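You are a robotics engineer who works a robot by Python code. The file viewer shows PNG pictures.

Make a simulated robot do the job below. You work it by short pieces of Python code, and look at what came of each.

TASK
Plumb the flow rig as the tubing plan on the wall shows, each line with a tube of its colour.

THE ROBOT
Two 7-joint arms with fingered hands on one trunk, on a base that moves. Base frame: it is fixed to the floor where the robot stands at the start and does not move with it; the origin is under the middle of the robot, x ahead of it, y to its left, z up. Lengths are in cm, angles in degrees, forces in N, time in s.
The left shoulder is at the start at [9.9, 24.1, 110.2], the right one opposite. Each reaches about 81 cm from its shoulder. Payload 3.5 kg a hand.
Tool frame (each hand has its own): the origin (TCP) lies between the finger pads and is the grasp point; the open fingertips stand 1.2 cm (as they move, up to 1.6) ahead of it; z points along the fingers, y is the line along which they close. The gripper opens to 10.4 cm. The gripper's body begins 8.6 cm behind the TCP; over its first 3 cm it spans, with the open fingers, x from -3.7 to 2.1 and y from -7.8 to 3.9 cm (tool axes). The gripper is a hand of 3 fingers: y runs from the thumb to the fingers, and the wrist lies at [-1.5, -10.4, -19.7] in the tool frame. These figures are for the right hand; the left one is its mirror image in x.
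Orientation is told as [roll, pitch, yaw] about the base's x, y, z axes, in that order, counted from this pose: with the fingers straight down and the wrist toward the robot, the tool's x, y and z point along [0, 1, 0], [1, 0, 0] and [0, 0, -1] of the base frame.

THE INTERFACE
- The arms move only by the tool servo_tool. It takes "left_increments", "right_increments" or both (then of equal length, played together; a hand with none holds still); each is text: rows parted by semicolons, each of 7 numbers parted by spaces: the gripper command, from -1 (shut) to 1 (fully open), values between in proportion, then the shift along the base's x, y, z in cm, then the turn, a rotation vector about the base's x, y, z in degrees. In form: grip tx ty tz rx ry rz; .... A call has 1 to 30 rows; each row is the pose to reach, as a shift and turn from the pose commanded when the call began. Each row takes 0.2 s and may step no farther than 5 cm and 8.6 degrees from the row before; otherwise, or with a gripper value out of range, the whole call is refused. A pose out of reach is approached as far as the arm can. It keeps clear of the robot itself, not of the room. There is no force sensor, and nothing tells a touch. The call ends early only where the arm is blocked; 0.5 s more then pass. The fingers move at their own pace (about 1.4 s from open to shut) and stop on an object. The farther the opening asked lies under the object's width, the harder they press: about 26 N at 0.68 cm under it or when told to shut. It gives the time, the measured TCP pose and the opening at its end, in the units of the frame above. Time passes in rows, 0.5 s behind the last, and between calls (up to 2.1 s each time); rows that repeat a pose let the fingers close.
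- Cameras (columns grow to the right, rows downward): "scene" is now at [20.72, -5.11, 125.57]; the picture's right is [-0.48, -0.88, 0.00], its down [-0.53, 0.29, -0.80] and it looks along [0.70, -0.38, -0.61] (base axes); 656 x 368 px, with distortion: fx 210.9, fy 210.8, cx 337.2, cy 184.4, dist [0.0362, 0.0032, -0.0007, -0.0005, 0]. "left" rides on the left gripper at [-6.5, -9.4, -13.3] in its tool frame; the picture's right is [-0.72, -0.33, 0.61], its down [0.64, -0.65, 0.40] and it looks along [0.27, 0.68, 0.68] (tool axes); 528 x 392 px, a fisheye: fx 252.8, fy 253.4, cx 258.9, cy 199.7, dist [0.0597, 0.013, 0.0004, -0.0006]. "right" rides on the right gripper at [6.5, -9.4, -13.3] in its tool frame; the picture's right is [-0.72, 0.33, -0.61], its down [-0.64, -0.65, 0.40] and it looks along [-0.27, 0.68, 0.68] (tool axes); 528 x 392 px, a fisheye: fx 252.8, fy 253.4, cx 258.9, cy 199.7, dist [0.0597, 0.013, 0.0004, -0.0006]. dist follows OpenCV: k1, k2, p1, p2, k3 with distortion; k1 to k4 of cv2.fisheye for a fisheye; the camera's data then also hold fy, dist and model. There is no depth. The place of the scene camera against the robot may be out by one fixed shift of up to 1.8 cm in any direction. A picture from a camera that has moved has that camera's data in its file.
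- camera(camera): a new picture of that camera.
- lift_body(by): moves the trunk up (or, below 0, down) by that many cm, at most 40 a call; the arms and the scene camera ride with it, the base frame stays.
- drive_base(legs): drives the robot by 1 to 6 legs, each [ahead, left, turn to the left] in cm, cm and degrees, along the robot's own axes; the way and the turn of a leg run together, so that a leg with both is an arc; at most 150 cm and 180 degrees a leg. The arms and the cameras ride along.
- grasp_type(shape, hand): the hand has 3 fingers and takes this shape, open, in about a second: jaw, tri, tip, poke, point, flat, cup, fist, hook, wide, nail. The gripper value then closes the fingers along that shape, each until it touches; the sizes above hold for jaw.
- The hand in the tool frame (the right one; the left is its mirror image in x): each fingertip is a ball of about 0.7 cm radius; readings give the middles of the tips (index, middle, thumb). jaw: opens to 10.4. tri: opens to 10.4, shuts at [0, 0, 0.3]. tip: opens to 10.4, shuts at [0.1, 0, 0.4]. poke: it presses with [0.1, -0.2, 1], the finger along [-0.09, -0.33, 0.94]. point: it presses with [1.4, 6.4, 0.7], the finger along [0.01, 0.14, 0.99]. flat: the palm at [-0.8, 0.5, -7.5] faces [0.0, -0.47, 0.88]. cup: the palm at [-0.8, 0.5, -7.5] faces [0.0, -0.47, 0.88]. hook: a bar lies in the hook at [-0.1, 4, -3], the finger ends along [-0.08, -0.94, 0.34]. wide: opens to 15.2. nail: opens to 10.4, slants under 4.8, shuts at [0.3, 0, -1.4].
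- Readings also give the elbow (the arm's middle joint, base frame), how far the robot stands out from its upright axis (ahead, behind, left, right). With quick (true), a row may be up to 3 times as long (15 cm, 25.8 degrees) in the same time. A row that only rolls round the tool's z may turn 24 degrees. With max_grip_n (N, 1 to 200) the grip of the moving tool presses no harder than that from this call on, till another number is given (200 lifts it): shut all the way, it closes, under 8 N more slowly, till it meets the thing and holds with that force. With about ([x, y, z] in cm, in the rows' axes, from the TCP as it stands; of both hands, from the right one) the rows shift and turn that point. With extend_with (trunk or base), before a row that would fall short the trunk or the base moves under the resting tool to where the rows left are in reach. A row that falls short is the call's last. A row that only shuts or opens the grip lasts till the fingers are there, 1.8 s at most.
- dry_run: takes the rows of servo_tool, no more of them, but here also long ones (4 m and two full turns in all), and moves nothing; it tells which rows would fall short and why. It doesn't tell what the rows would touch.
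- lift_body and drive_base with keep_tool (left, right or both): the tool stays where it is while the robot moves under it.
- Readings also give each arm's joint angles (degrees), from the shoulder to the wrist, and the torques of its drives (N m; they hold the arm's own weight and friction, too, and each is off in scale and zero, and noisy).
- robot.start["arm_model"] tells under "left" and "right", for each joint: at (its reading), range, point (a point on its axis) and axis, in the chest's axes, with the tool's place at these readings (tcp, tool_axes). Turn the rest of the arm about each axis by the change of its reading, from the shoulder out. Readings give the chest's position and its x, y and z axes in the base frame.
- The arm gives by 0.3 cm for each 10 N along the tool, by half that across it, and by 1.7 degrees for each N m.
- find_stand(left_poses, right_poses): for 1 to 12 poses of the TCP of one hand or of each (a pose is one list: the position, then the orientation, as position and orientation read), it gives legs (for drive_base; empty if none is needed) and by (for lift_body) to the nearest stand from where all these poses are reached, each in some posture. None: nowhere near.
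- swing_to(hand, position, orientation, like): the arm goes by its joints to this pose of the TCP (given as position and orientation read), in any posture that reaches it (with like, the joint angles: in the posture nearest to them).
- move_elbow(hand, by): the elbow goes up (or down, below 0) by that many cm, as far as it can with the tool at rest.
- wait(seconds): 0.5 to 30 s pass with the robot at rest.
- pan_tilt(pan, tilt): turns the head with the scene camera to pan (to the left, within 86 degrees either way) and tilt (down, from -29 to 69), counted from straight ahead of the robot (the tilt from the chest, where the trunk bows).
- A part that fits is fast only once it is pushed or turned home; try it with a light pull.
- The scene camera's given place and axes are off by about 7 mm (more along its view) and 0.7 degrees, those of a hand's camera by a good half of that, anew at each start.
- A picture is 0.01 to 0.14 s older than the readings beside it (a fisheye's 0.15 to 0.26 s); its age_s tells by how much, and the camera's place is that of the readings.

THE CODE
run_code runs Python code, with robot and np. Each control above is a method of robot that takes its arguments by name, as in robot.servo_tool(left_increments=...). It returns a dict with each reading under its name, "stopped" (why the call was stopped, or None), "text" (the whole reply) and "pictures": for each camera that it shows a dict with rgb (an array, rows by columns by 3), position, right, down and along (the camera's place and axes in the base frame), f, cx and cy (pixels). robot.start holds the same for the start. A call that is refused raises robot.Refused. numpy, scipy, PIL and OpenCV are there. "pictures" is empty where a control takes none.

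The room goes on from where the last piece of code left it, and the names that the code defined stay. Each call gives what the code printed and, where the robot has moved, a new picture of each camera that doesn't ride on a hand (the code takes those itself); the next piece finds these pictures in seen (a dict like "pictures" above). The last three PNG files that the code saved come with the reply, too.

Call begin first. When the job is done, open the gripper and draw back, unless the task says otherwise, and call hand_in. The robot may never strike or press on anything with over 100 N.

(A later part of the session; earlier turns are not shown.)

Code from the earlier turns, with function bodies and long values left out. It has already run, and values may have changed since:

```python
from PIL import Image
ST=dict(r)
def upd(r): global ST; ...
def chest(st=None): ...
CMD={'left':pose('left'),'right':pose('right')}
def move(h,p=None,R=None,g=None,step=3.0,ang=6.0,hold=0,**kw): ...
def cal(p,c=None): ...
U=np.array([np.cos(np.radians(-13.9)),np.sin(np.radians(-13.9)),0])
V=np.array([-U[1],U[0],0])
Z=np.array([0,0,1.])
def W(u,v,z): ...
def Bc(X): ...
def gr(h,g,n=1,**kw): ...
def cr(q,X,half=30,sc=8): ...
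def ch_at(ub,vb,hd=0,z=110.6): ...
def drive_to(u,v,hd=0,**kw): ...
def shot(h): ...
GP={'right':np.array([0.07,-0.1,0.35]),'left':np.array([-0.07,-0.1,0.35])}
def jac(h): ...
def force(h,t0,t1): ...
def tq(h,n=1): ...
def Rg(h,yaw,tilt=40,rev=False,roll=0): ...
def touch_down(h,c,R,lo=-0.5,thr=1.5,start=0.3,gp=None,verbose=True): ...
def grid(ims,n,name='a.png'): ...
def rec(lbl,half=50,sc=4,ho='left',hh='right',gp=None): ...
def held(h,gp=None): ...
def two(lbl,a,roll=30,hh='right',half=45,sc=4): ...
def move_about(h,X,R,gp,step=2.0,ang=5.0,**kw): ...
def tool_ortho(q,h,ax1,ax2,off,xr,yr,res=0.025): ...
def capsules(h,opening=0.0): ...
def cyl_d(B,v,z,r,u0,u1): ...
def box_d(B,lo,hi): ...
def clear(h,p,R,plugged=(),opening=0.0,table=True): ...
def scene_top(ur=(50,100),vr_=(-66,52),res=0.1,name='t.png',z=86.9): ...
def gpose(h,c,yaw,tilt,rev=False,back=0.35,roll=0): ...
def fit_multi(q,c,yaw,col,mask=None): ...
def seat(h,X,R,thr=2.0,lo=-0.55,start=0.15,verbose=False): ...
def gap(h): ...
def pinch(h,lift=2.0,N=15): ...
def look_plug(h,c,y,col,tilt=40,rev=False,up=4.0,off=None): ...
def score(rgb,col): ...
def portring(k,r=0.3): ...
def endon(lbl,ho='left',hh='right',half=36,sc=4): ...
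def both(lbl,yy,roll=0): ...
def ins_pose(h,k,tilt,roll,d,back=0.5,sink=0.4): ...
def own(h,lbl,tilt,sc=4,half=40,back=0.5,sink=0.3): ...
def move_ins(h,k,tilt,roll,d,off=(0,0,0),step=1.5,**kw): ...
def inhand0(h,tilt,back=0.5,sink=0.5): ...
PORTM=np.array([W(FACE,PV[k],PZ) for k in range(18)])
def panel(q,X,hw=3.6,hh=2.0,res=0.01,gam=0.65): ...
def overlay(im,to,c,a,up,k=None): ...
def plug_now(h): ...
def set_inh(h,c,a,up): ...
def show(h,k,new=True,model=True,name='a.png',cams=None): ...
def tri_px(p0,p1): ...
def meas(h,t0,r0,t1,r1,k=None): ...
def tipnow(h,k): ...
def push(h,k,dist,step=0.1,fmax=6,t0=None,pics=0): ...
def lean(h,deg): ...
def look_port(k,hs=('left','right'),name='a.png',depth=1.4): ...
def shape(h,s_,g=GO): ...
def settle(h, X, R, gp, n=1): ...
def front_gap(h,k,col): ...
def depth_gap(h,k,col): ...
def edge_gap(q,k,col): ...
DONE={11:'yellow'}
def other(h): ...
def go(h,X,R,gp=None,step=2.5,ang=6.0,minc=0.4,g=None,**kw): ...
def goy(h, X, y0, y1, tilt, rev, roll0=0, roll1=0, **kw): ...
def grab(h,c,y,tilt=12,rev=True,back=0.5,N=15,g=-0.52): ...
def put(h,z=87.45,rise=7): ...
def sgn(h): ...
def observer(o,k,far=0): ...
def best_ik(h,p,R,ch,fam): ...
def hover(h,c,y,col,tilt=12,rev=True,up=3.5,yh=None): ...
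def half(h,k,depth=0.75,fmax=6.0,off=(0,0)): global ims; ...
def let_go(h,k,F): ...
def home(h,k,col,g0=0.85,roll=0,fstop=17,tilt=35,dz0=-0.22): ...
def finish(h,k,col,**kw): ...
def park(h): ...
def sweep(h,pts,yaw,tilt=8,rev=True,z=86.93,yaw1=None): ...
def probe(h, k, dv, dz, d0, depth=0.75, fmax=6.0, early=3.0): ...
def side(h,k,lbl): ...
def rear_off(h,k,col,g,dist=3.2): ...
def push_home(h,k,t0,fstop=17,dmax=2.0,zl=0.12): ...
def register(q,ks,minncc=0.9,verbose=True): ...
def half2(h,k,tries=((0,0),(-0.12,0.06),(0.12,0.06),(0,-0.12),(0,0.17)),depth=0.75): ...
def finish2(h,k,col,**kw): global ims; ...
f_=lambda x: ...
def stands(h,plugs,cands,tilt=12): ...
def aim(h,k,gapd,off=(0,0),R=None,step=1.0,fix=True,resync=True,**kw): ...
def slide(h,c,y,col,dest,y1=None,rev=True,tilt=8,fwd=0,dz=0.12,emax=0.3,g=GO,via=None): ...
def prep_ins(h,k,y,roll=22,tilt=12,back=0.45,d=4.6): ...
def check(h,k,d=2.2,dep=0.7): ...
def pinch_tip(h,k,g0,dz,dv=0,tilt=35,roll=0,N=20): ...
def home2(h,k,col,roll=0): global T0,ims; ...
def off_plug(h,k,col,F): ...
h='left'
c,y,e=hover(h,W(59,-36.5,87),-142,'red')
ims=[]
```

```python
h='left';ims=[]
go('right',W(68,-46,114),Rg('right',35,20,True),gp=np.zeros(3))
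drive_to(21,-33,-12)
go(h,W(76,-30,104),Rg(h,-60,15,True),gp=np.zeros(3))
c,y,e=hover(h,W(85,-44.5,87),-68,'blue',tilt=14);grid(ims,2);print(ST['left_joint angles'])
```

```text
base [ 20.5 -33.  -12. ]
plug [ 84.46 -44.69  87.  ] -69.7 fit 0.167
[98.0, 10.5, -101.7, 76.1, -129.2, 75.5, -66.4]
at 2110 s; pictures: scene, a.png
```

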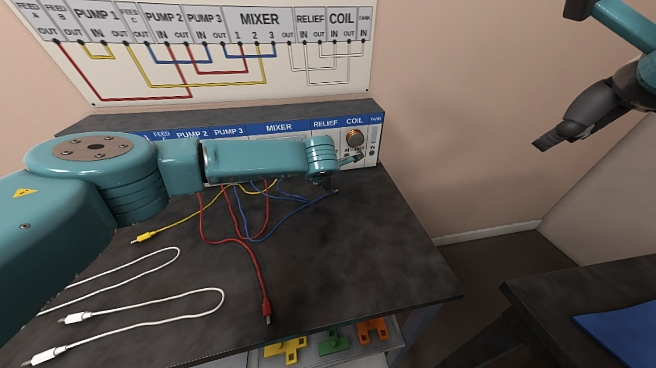

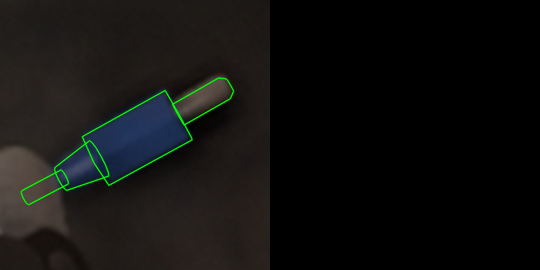

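```python
ims=[];grab(h,c,y,tilt=14,back=0.5);grid(ims,1,'b.png')
go(h,W(82,-42,95),CMD[h][1],step=1.5)
go(h,W(79,-28,96),Rg(h,-35,14,True),step=2,ang=4)
go(h,W(79,-14,95),Rg(h,-10,14,True,-8),step=2,ang=4)
print(gap(h))
drive_to(21,-16,-8,keep_tool='left')
go(h,W(80,-3,94),Rg(h,0,14,True,-10),step=2,ang=4)
print(gap(h),Bc(CMD['right'][0]))
q=cal(shot(h));Image.fromarray(cr(q,held(h),half=100,sc=3)).save('a.png')
```

```text
touch dz -0.35 [0.0, 0.0, -0.3, 0.4, -0.1, -0.2, -2.3] z 86.81
gap 2.5 2.39
2.39
base [ 21.1 -15.   -7.9]
2.29 [ 62.05 -50.92 113.96]
at 2138 s; pictures: scene, b.png, a.png
```

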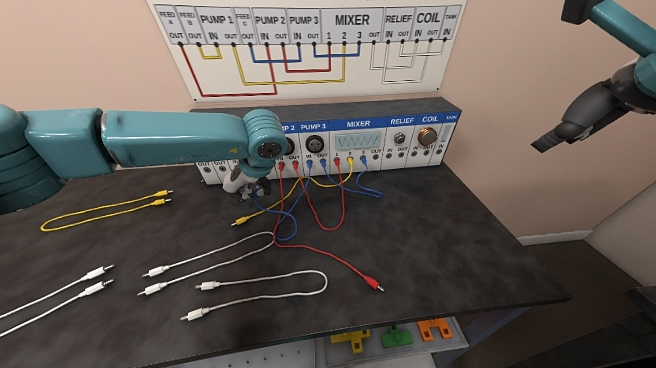

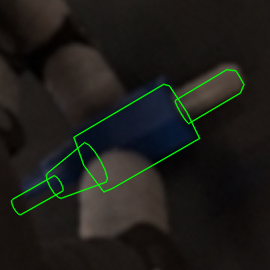

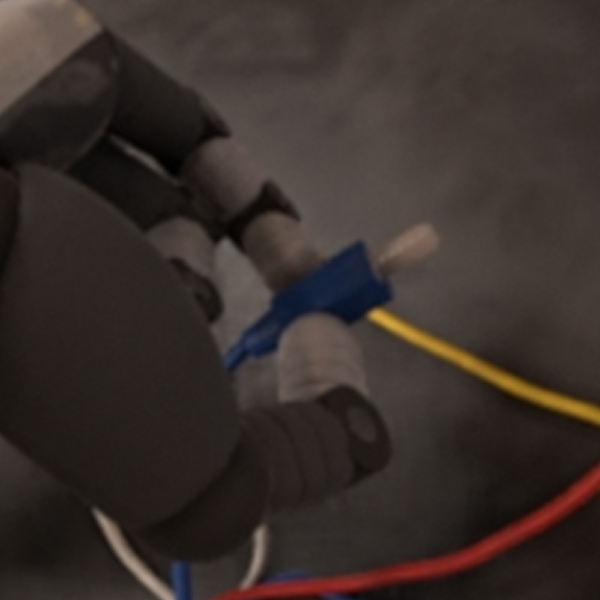

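```python
k=5;PITCH=0
prep_ins(h,k,0,tilt=14)
```

```text
gap 2.24 [101.4, 21.8, -100.0, 61.5, -103.3, 86.7, -33.9]
reg [3, 4] [-0.    0.03 -0.05  0.   -0.01 -0.02] res 0.12
model tip/rear px [[[511, 200], [79, 200]], [[1217, 200], [798, 201]]]
at 2150 s; pictures: scene, a.png
```

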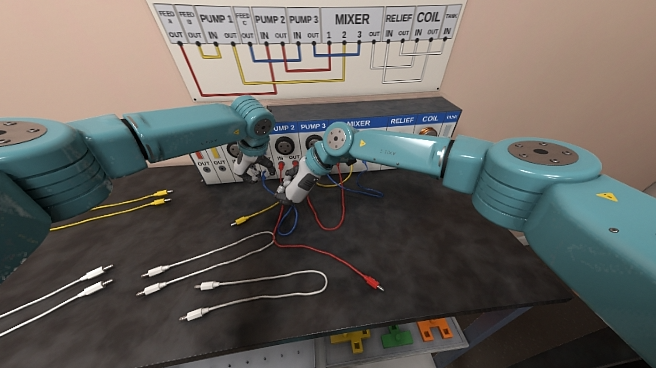

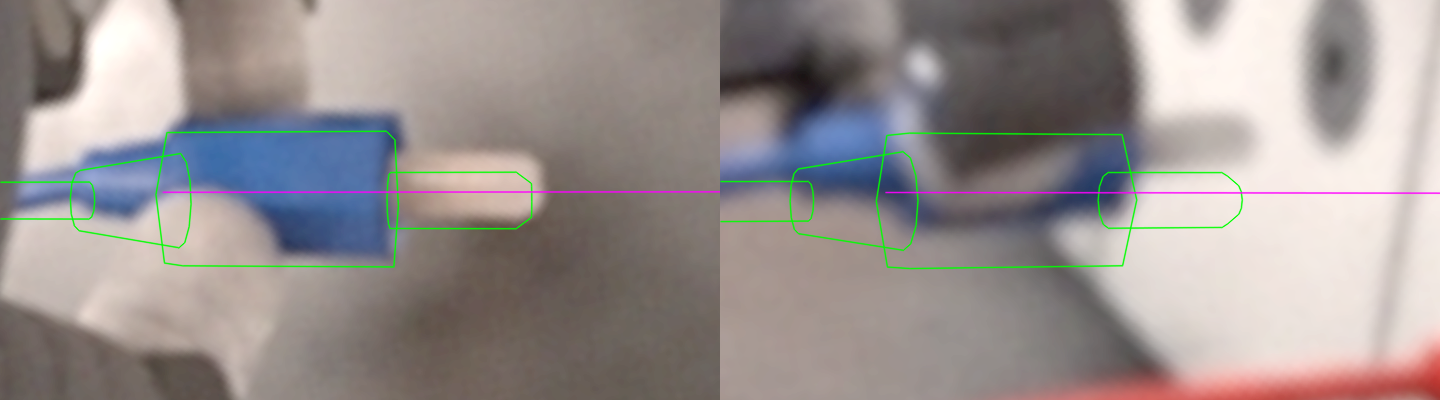

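```python
meas(h,(525,185),(88,182),(1232,140),(800,160),k)
PITCH=1.5;check(h,k)
```

```text
len 4.44 yaw -1.7 pitch 4.1 in-hand [-0.53 -0.09  0.04] [-0.98 -0.05  0.19]
tip-port [-3.17 -0.05  0.59]
reg [4] [-0.04  0.03 -0.04  0.01 -0.01 -0.01] res 0.01
model tip/rear px [[[510, 200], [87, 201]], [[1216, 197], [800, 206]]]
(0.51, 'plug6') [100.5, 17.9, -99.4, 52.5, -101.3, 87.8, -38.4] 2.28
at 2152 s; pictures: scene, a.png
```

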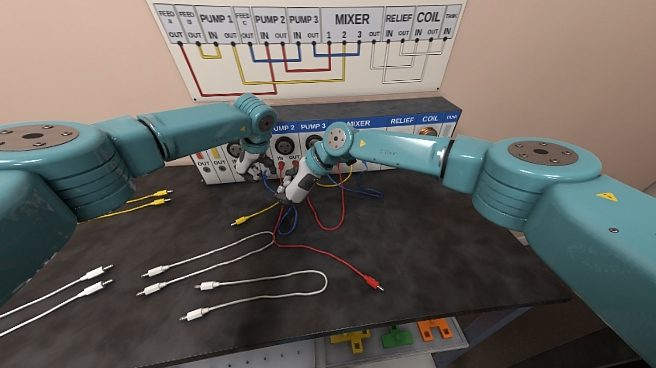

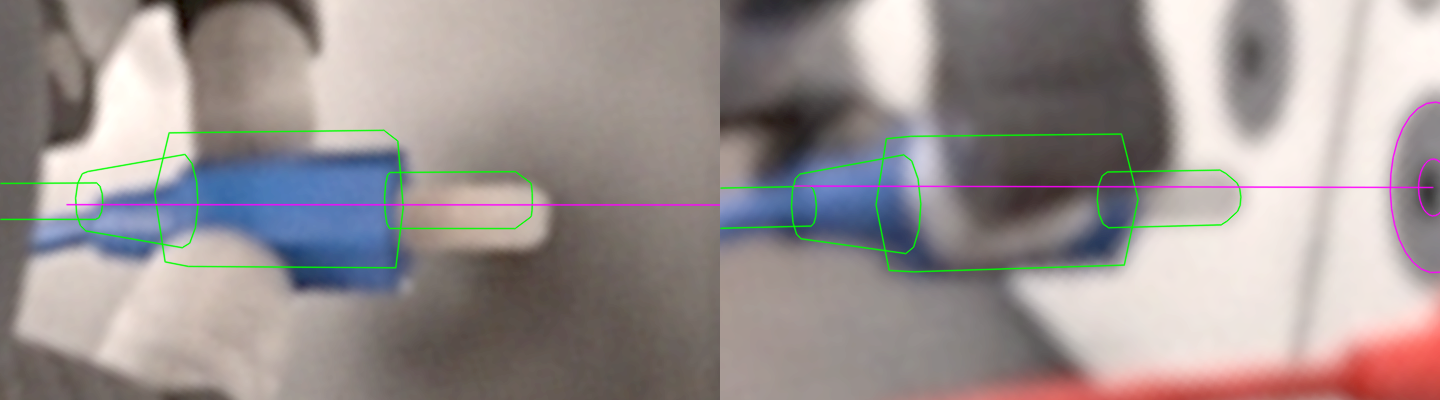

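```python
meas(h,(530,215),(100,226),(1218,196),(800,203),k)
finish2(h,k,'blue',depth=0.7)
```

```text
len 4.45 yaw 1.3 pitch 0.8 in-hand [-0.6  -0.24  0.08] [-0.98 -0.02  0.19]
tip-port [-2.2   0.01 -0.14]
-0.5:[ 0.2 -0.2 -0.7] -0.3:[ 0.2 -0.1 -0.6] -0.1:[ 0.2 -0.2 -0.6] 0.0:[ 0.1 -0.1 -0.5] 0.1:[ 2.8 -0.4 -0.1] 0.2:[ 5.9 -0.8 -0.4] tip [ 0.14 -0.08  0.26]
-0.5:[ 0.2 -0.1 -0. ] -0.3:[ 0.4 -0.  -0.5] -0.1:[ 0.3  0.1 -0.1] 0.0:[ 0.4  0.3 -0.3] 0.1:[ 1.6 -0.1 -0. ] 0.2:[ 2.8 -0.3  0.2] 0.3:[ 6.4 -0.2 -0.2] tip [ 0.13 -0.07  0.27]
-0.5:[ 0.5 -0.  -0.7] -0.3:[ 0.5  0.  -0.3] -0.1:[ 0.6 -0.1 -0.7] 0.0:[ 0.4  0.1 -0.1] 0.1:[ 0.6  0.  -0.6] 0.2:[ 2.9  0.2 -0.3] 0.3:[ 6.4  0.1 -0.4] tip [ 0.22 -0.06  0.28]
-0.5:[-0.  -0.2  0.5] -0.3:[ 0.3  0.1 -0.5] -0.1:[ 0.3  0.1 -0.3] 0.0:[ 0.6 -0.  -0.7] 0.1:[ 1.4 -0.  -0.1] 0.2:[ 0.6  0.5 -0.4] 0.3:[ 1.   1.1 -0.4] 0.4:[ 1.3  1.  -0. ] 0.5:[ 2.2  0.6 -0.6] 0.6:[ 3.7  0.2 -0.3] 0.7:[ 3.3  0.3 -0.3] tip [0.81 0.11 0.18]
clear (0.5, 'plug6') gap 2.24
gaps before [0.88, 0.97] rear -0.09
bias [ 0.01  0.15 -0.27]
pinched 2.01 [ 0.8  0.7 -0.6] [ 0.9  0.5 -1.5]
d 1.28 -2/1/-1 1/0/-2 3/1/-2 4/0/-1 6/0/-2 8/0/-2 10/1/-2 11/2/-2 13/2/-3 13/1/-3 16/1/-4 15/1/-3 14/1/-4 16/1/-5 16/1/-6 13/2/-7 gap 1.68 tot [-0.02  0.12]
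gaps [0.69, 0.74]
at 2240 s; pictures: scene, c.png, b.png, a.png
```

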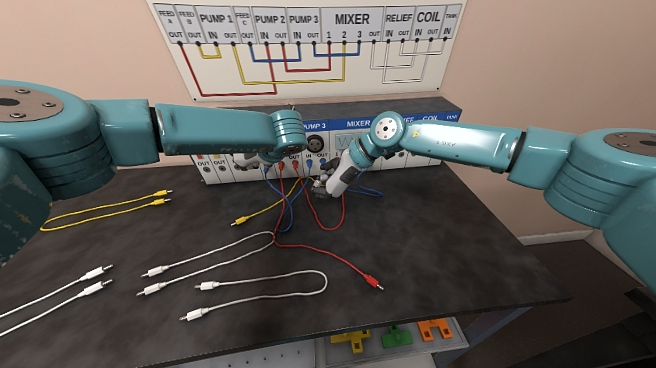

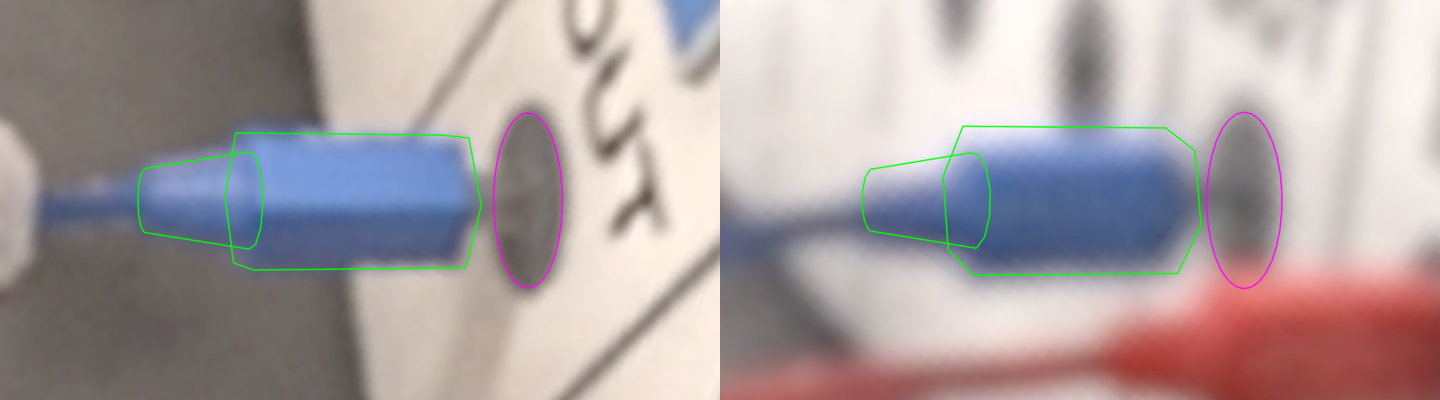

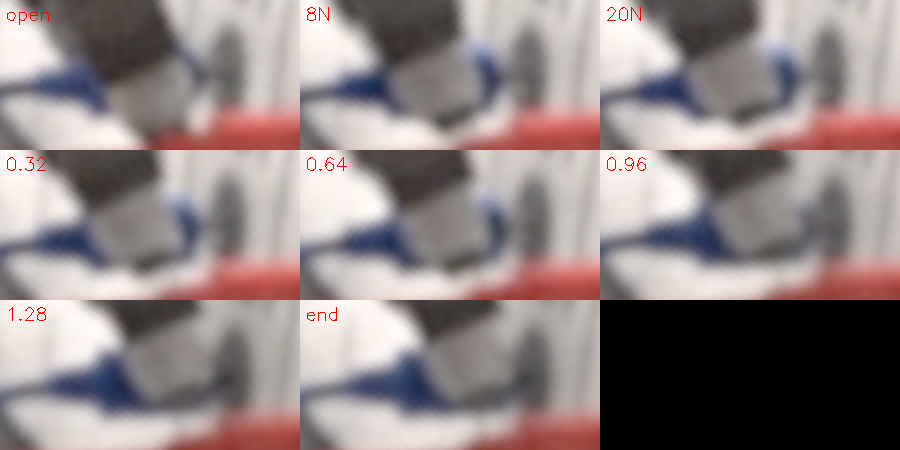

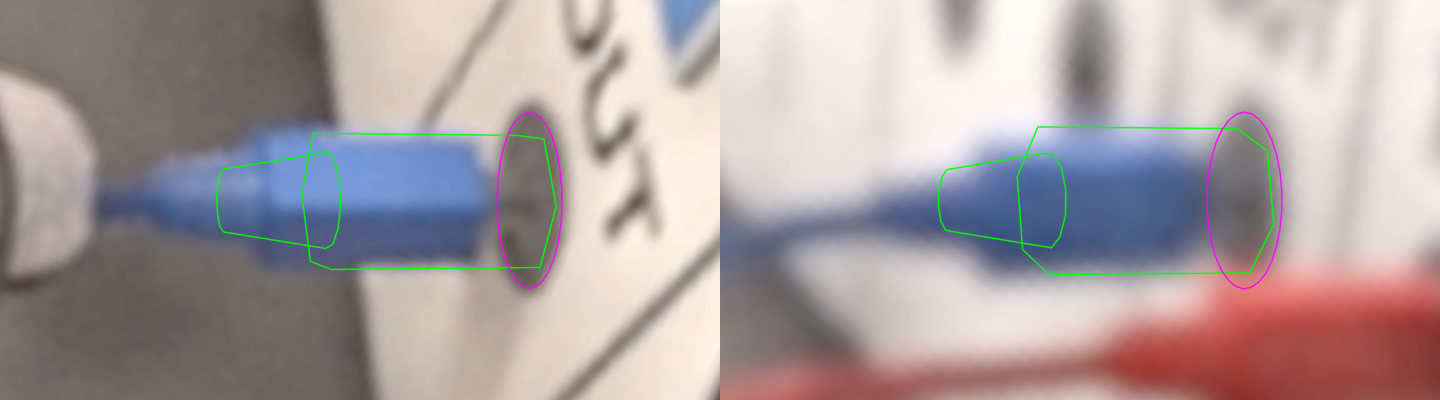

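```python
def pinch_tip(h,k,g0,dz,dv=0,tilt=35,roll=0,N=20):
    s_=sgn(h);Rt=Rg(h,0,tilt,True,roll*s_)
    Xb=PORTM[k-1]-U*(g0+1.1+0.35)+Z*(dz-0.05)+V*dv
    move_about(h,Xb+Z*3-U*1.0,Rt,GP[h],step=2);move_about(h,Xb+Z*2.0,Rt,GP[h])
    es=[]
    for dz_ in (1.4,1.0,0.6,0.3,0.1,0.0):
        move_about(h,Xb+Z*dz_,Rt,GP[h],step=0.6);es.append(Xb+Z*dz_-held(h))
    e=np.mean(es,0);print('bias',Bc(e))
    move(h,CMD[h][0]+e*0.8)
    t0=tq(h,4);side(h,k,'open')
    gr(h,-1,1,max_grip_n=8);upd(robot.wait(seconds=1.0));F1=force(h,t0,tq(h,3));side(h,k,'8N')
    gr(h,-1,1,max_grip_n=N);upd(robot.wait(seconds=1.0))
    F=force(h,t0,tq(h,3));print('pinched',gap(h),F1.round(1),F.round(1));side(h,k,'20N')
    return t0
home2.__defaults__=(26,)
home2(h,k,'blue',roll=22)
```

```text
gaps before [0.68, 0.71] rear -0.06
bias [-0.06 -0.06 -0.22]
pinched 2.24 [ 0.2 -0.5  0.1] [ 0.6 -0.4  0.1]
d 1.44 3/-1/0 4/-1/1 5/-2/1 5/-2/1 7/-1/0 8/-2/0 10/-2/1 11/-2/0 8/-1/1 8/-2/1 9/-1/-1 9/-1/-0 11/-1/-1 12/-1/-2 14/-1/-1 15/-1/-1 17/-2/-2 18/-1/-2 gap 2.15 tot [ 0.12 -0.06]
gaps [0.04, 0.13]
at 2279 s; pictures: scene, c.png, b.png, a.png
```

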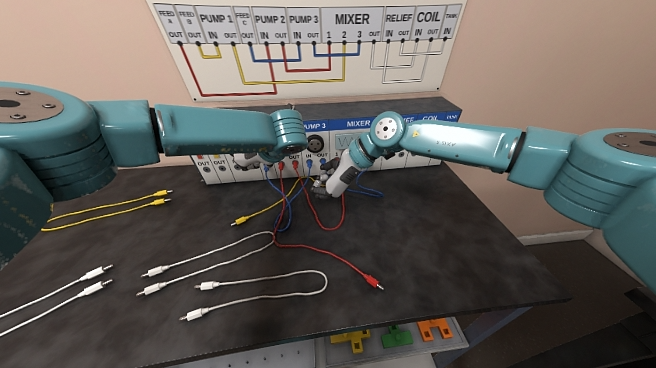

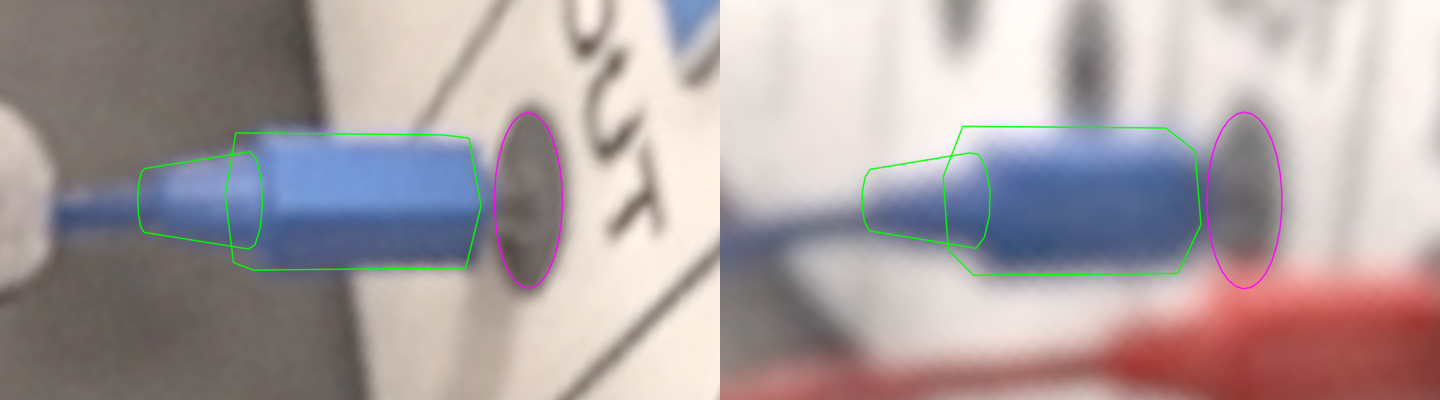

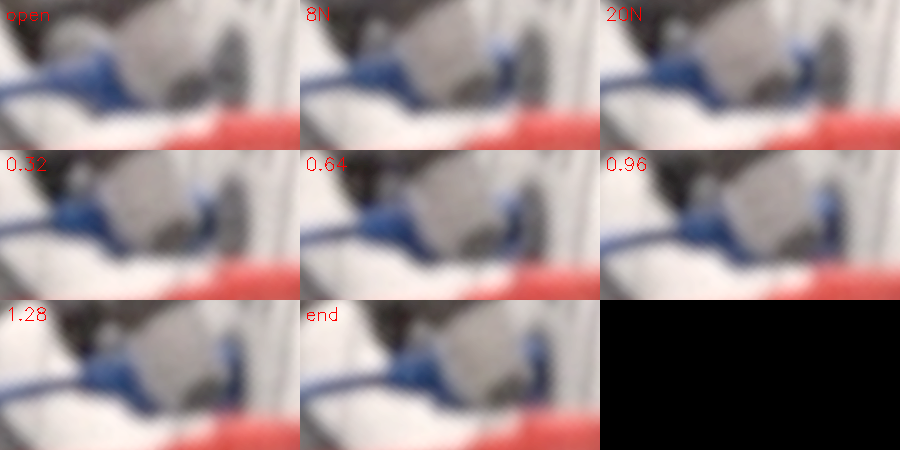

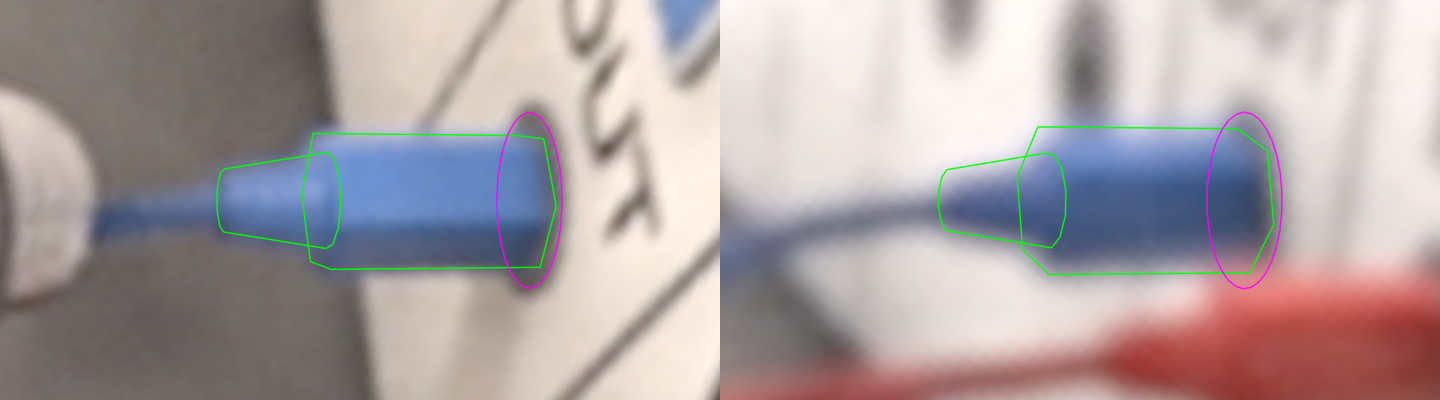

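```python
DONE[5]='blue'
def half2(h,k,tries=((0,0),(0,-0.13),(-0.13,0.03),(0.13,0.03),(0,0.15)),depth=0.75):
    aim(h,k,1.6);es=[]
    for d_ in (1.4,1.25,1.1,0.95,0.8,0.7):
        aim(h,k,d_,fix=False,resync=False,step=0.5);es.append(tipnow(h,k)+[d_,0,0])
    e=np.mean(es,0);print('bias',e);move(h,CMD[h][0]-W(*e)*0.9);B=CMD[h][0].copy()
    for dv,dz in tries:
        d,F,P0=probe(h,k,dv*sgn(h),dz,-0.7,depth=depth)
        if d>0.55 or (d>depth-0.05): break
        move(h,CMD[h][0]-U*0.6,step=0.5);move(h,B)
    else: raise RuntimeError('no entry')
    print('clear',clear(h,*CMD[h],DONE,0.2),'gap',gap(h));return d,F
park('left')
q=scene_top((48,100),(-40,50),0.08)
```

```text
at 2287 s; pictures: scene, t.png
```

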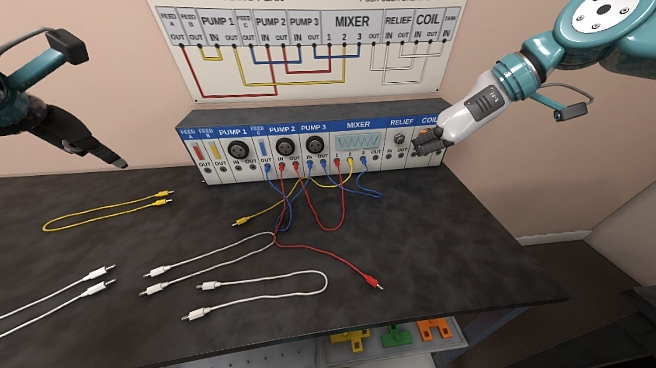

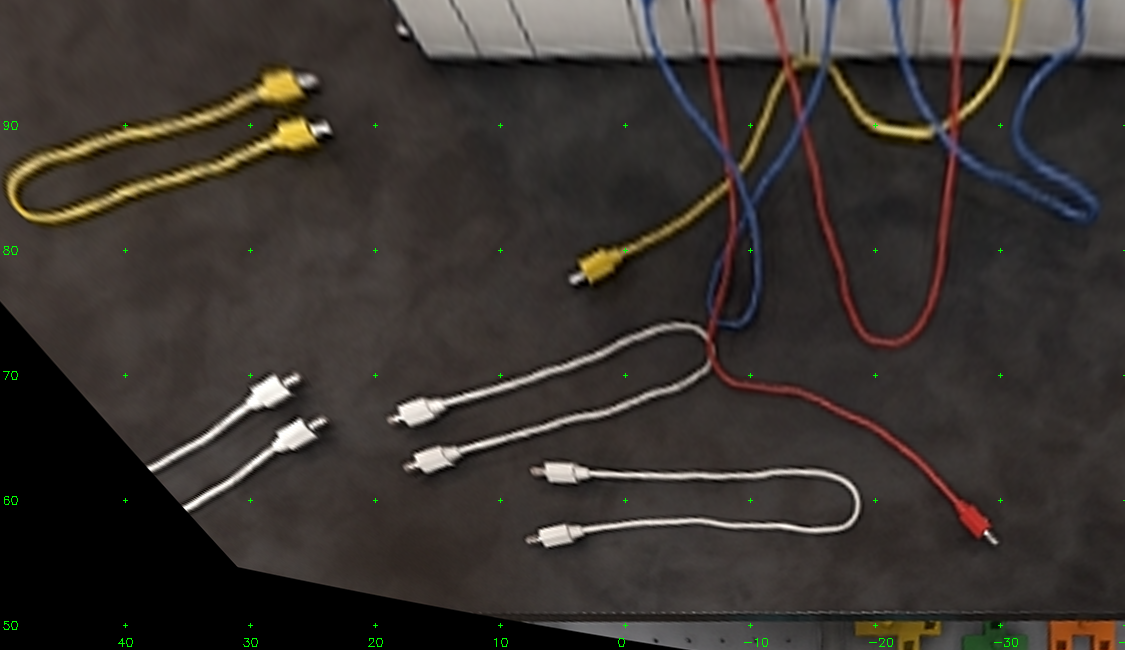

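```python
def stands2(h,plugs,cands,tilt=8,rev=False):
    for b in cands:
        ch=ch_at(*b,112);out=[]
        for (u,v,yy) in plugs:
            p_,R_,X=gpose(h,W(u,v,87),yy,tilt,rev,0.5);r_=best_ik(h,p_,R_,ch,'B');out.append(r_ and (r_[0],r_[1][4:]))
        print(h,b,out)
stands2('left',[(78.8,2.2,120),(85,6,25)],[(21,-15,-8),(21,-5,-8),(21,5,0)])
stands2('right',[(78.8,2.2,120),(85,6,20)],[(21,5,5),(21,15,5),(21,25,5)],8,True)
stands('left',[(85,6,25),(85,6,15)],[(21,-15,-8),(21,-10,-10)],14)
```

```text
left (21, -15, -8) [(27, [-121.0, 88.0, -71.0]), None]
left (21, -5, -8) [(27, [-112.0, 88.0, -65.0]), None]
left (21, 5, 0) [(12, [-112.0, 90.0, -76.0]), (13, [-110.0, 60.0, 159.0])]
right (21, 5, 5) [(44, [-116.0, 47.0, -128.0]), (14, [-107.0, 95.0, -45.0])]
right (21, 15, 5) [(28, [-109.0, 44.0, -144.0]), (24, [-106.0, 91.0, -39.0])]
right (21, 25, 5) [(6, [-96.0, 45.0, -166.0]), (26, [-112.0, 89.0, -41.0])]
(21, -15, -8) [14, 17]
(21, -10, -10) [13, 16]
at 2287 s; pictures: none, as the robot has not moved
```

```python
ims=[]
go('right',CMD['right'][0]-U*4+Z*2,Rg('right',20,20,True),gp=np.zeros(3))
drive_to(21,10,5)
h='right'
go(h,W(74,-6,104),Rg(h,80,12,True),gp=np.zeros(3))
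slide(h,W(78.8,2.2,87),120,'yellow',W(84.5,6.5,87),15,via=[(81.5,5.5,70)])
go(h,W(72,-16,110),Rg(h,25,20,True),gp=np.zeros(3))
grid(ims,2)
q=scene_top((48,100),(-30,60),0.08)
```

```text
base [21.4  9.4  4.9]
plug [78.5   2.08 87.  ] 120.6 fit 0.219
gap 2.04
gap 1.85
at 2322 s; pictures: scene, a.png, t.png
```

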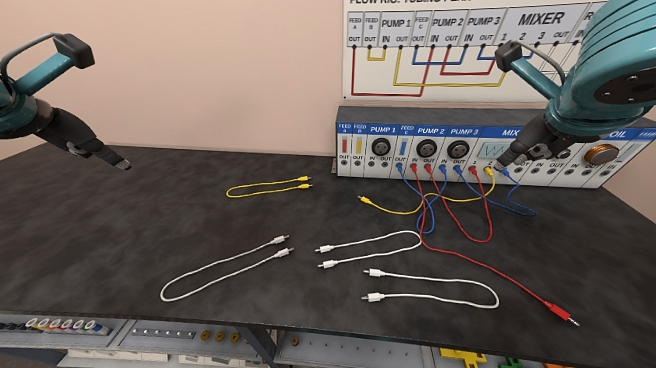

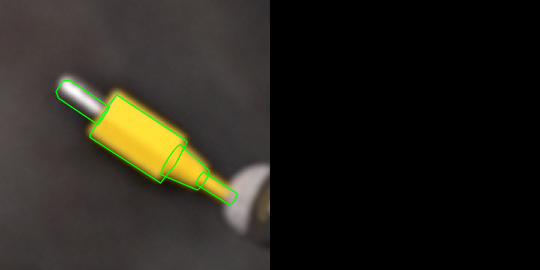

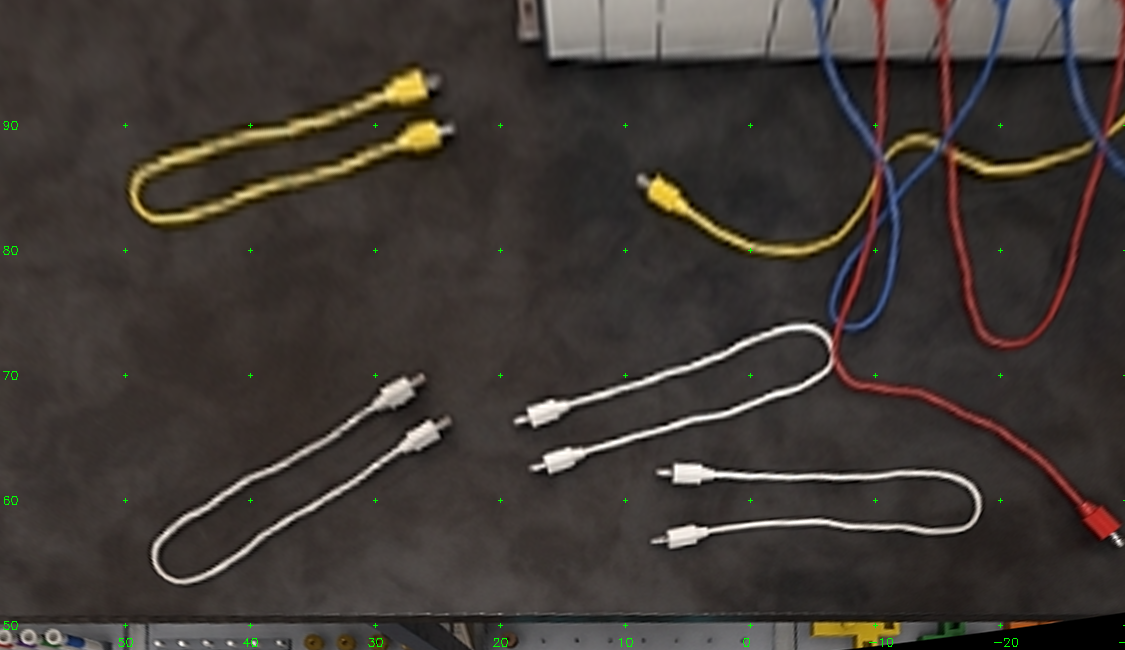

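```python
for z in (104,112,118):
  for b in [(21,-10,-10),(25,-12,-10),(26,-5,-15),(26,-20,0),(26,-20,-10),(26,-25,10)]:
    ch=ch_at(*b,z);out=[]
    for (u,v,yy) in [(84.6,7,58),(84.6,7,45),(78,7,58)]:
        p_,R_,X=gpose('left',W(u,v,87),yy,14,True,0.5);r_=best_ik('left',p_,R_,ch,'B');out.append(r_ and (r_[0],clear('left',p_,R_,DONE,1.4,table=False)[0]))
    print(z,b,out)
```

```text
104 (21, -10, -10) [(0, -1.91), (4, -1.23), (6, 3.9)]
104 (25, -12, -10) [(4, -1.91), (7, -1.23), (8, 3.9)]
104 (26, -5, -15) [(5, -1.91), (7, -1.23), (9, 3.9)]
104 (26, -20, 0) [(4, -1.91), (8, -1.23), (8, 3.9)]
104 (26, -20, -10) [(4, -1.91), (6, -1.23), (5, 3.9)]
104 (26, -25, 10) [(1, -1.91), (7, -1.23), (7, 3.9)]
112 (21, -10, -10) [(0, -1.91), (7, -1.23), (9, 3.9)]
112 (25, -12, -10) [(7, -1.91), (10, -1.23), (12, 3.9)]
112 (26, -5, -15) [(8, -1.91), (10, -1.23), (13, 3.9)]
112 (26, -20, 0) [(6, -1.91), (11, -1.23), (12, 3.9)]
112 (26, -20, -10) [(9, -1.91), (11, -1.23), (11, 3.9)]
112 (26, -25, 10) [None, (9, -1.23), (10, 3.9)]
118 (21, -10, -10) [None, None, (10, 3.9)]
118 (25, -12, -10) [(7, -1.91), (12, -1.23), (14, 3.9)]
118 (26, -5, -15) [(8, -1.91), (11, -1.23), (14, 3.9)]
118 (26, -20, 0) [(8, -1.91), (12, -1.23), (13, 3.9)]
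118 (26, -20, -10) [(11, -1.91), (14, -1.23), (14, 3.9)]
118 (26, -25, 10) [None, None, (10, 3.9)]
at 2322 s; pictures: none, as the robot has not moved
```

```python
for b in [(21,-10,-10),(25,-10,-10),(25,0,-10),(25,-15,0)]:
    ch=ch_at(*b,113);out=[]
    for (u,v,yy) in [(78,8,45),(78,8,60),(78,8,75),(78,8,90),(76,9,100)]:
        p_,R_,X=gpose('left',W(u,v,87),yy,14,True,0.5);r_=best_ik('left',p_,R_,ch,'B');out.append(r_ and (r_[0],clear('left',p_,R_,DONE,1.4,table=False)[0]))
    print(b,out)
print(ST['stands out'])
```

```text
(21, -10, -10) [(12, 4.9), (9, 3.87), (6, 4.31), (5, 3.13), (8, 4.0)]
(25, -10, -10) [(14, 4.9), (12, 3.87), (11, 4.31), (11, 3.13), (13, 4.0)]
(25, 0, -10) [(11, 4.9), (9, 3.87), (8, 4.31), (8, 3.13), (13, 4.0)]
(25, -15, 0) [(13, 4.9), (10, 3.87), (7, 4.31), (5, 3.13), (8, 4.0)]
[50.3, 24.0, 58.9, 54.2]
at 2322 s; pictures: none, as the robot has not moved
```

```python
h='right';ims=[]
slide(h,W(84.6,7,87),58,'yellow',W(77,8,87),35,via=[(76,7,50)])
go(h,W(72,-16,110),Rg(h,25,20,True),gp=np.zeros(3))
q=scene_top((60,100),(-20,30),0.08)
grid(ims,2)
```

```text
plug [84.11  6.78 87.  ] 57.4 fit 0.202
gap 2.11
gap 1.8
at 2341 s; pictures: scene, t.png, a.png
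```

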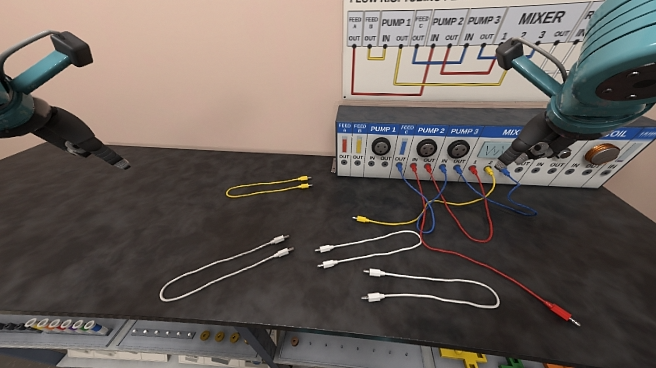

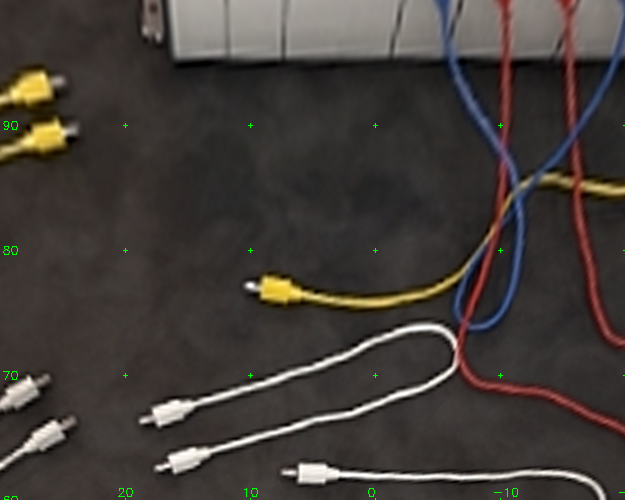

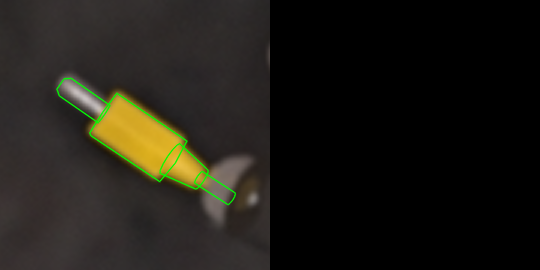

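```python
drive_to(22.5,-10,-10)
h='left';ims=[]
ch=chest()
for zz in (87,90.5,96):
    p_,R_,X=gpose('left',W(76.7,7.9,zz),82,14,True,0.5);print(zz,best_ik('left',p_,R_,ch,'B'))
go(h,W(74,10,100),Rg(h,20,15,True),gp=np.zeros(3))
c,y,e=hover(h,W(76.5,7.8,87),82,'yellow',tilt=14);grid(ims,2);print(ST['left_joint angles'])
```

```text
base [22.6 -9.9 -9.9]
87 (9, [98.0, 20.0, -116.0, 54.0, -65.0, 106.0, 37.0])
90.5 (8, [104.0, 20.0, -119.0, 57.0, -60.0, 107.0, 38.0])
96 (5, [111.0, 21.0, -122.0, 60.0, -55.0, 110.0, 39.0])
plug [76.84  7.99 87.  ] 80.4 fit 0.166
[106.0, 17.8, -122.5, 57.1, -55.9, 106.2, 39.2]
at 2353 s; pictures: scene, a.png
```

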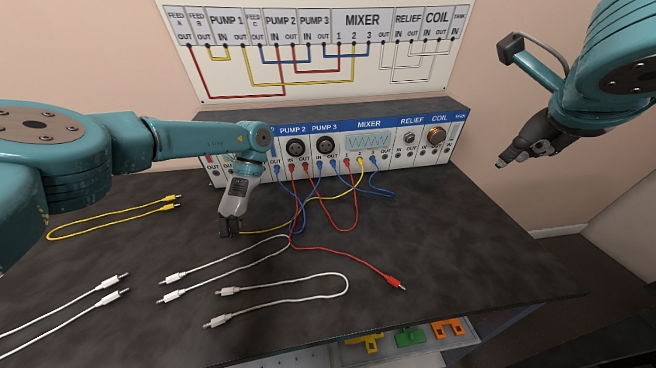

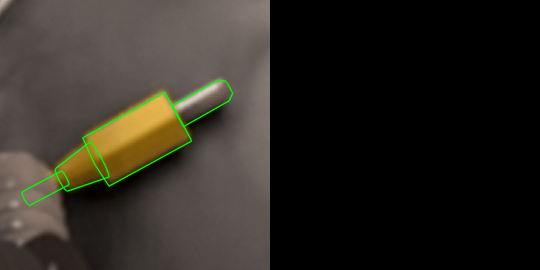

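```python
ims=[];grab(h,c,y,tilt=14,back=0.5);grid(ims,1,'b.png')
go(h,W(76.5,5,91.5),Rg(h,60,14,True,-10),step=1.2,ang=4)
go(h,W(78,2,92),Rg(h,15,14,True,-18),step=1.5,ang=4)
k=4;PITCH=0
prep_ins(h,k,15,tilt=14)
```

```text
touch dz -0.35 [0.4, 0.1, -0.1, 0.1, -0.1, -0.8, -3.5] z 86.82
gap 2.41 2.47
gap 2.4 [112.6, 22.9, -119.7, 69.3, -88.6, 77.6, -27.8]
reg [2, 3, 4] [ 0.05 -0.   -0.05  0.01 -0.05 -0.02] res 0.17
model tip/rear px [[[511, 200], [79, 201]], [[1217, 200], [798, 201]]]
at 2385 s; pictures: scene, b.png, a.png
```

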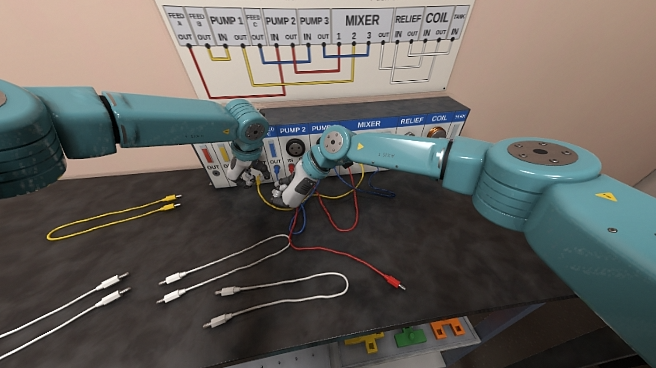

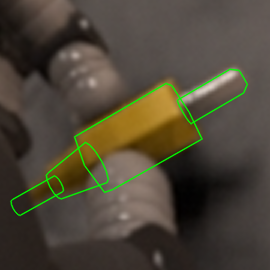

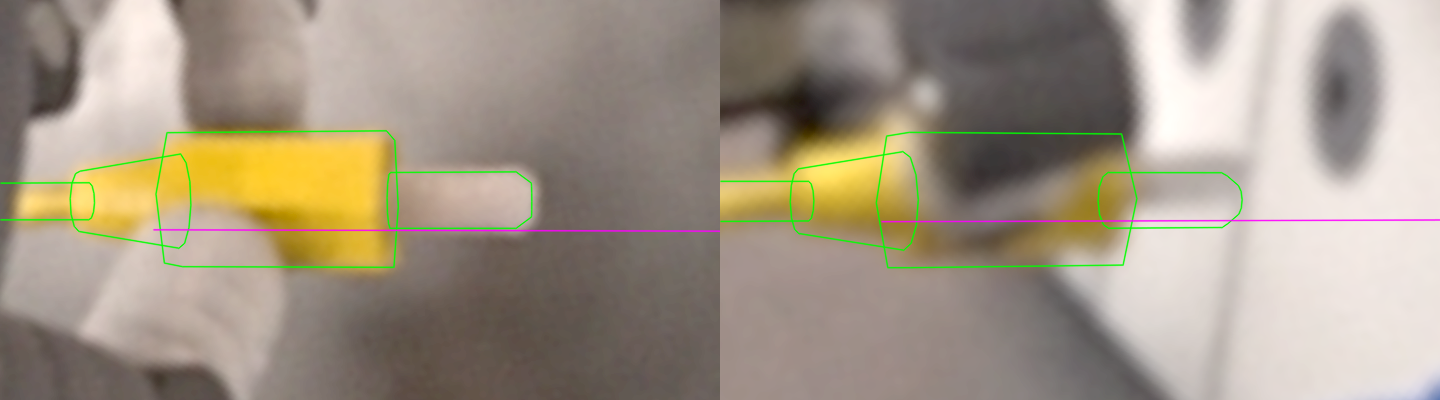

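```python
meas(h,(517,202),(82,198),(1222,178),(795,184),k)
PITCH=1;check(h,k)
```

```text
len 4.42 yaw -1.0 pitch 1.5 in-hand [-0.48 -0.1   0.28] [-0.97 -0.03  0.23]
tip-port [-3.14  0.22  0.37]
reg [3, 4] [ 0.03 -0.   -0.07  0.01 -0.04 -0.01] res 0.15
model tip/rear px [[[510, 200], [82, 199]], [[1216, 198], [800, 204]]]
(0.58, 'p1') [110.5, 20.5, -119.4, 63.9, -88.0, 77.7, -30.0] 2.41
at 2387 s; pictures: scene, a.png
```

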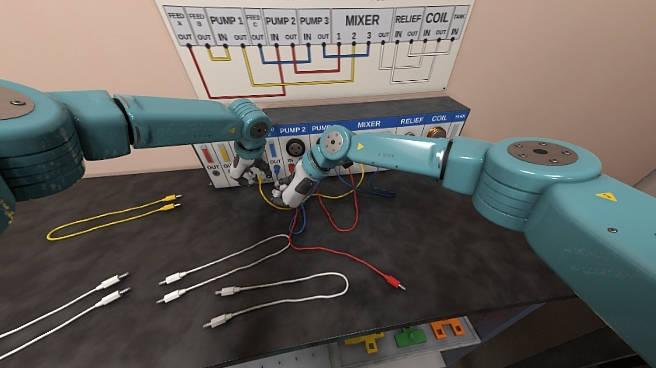

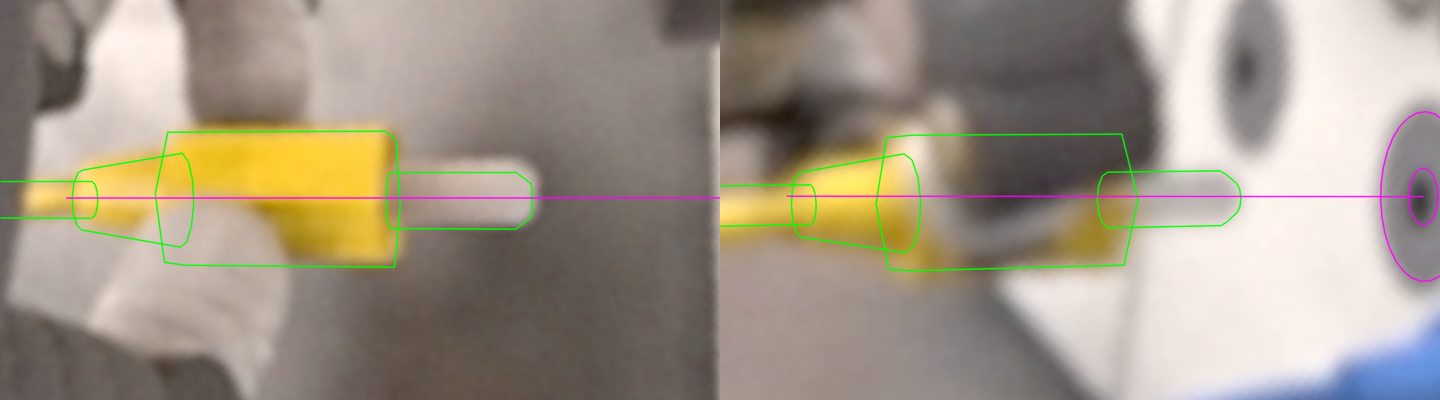

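```python
finish2(h,k,'yellow',depth=0.75)
```

```text
bias [ 0.1  -0.13 -0.01]
-0.5:[-0.2 -0.  -0.1] -0.3:[-0.1  0.1 -0.4] -0.1:[ 0.1 -0.2  0.1] 0.0:[-0.  -0.  -0.2] 0.1:[0.2 0.2 0.1] 0.2:[0.5 0.4 0.2] 0.3:[ 0.6  0.8 -0.3] 0.4:[1.1 0.5 0.1] 0.5:[ 1.9  0.7 -0.2] 0.6:[ 3.5  1.  -0.1] 0.7:[2.6 0.4 0.4] 0.8:[3.7 0.3 0.4] tip [ 0.81 -0.03 -0.03]
clear (0.55, 'p1') gap 2.14
gaps before [0.64, 0.68] rear 0.02
bias [-0.01  0.12  0.02]
pinched 2.15 [-0.2 -0.3 -0. ] [-0.2  0.1  0.4]
d 1.52 -1/-0/1 3/-0/2 6/1/2 6/1/2 9/0/1 11/1/0 11/1/0 12/2/0 13/2/-1 13/2/0 9/1/0 10/2/0 11/1/1 14/1/1 16/1/2 15/1/1 17/1/1 15/1/-1 17/0/-1 gap 2.09 tot [-0.06 -0.12]
gaps [-0.05, 0.06]
at 2456 s; pictures: scene, c.png, b.png, a.png
```

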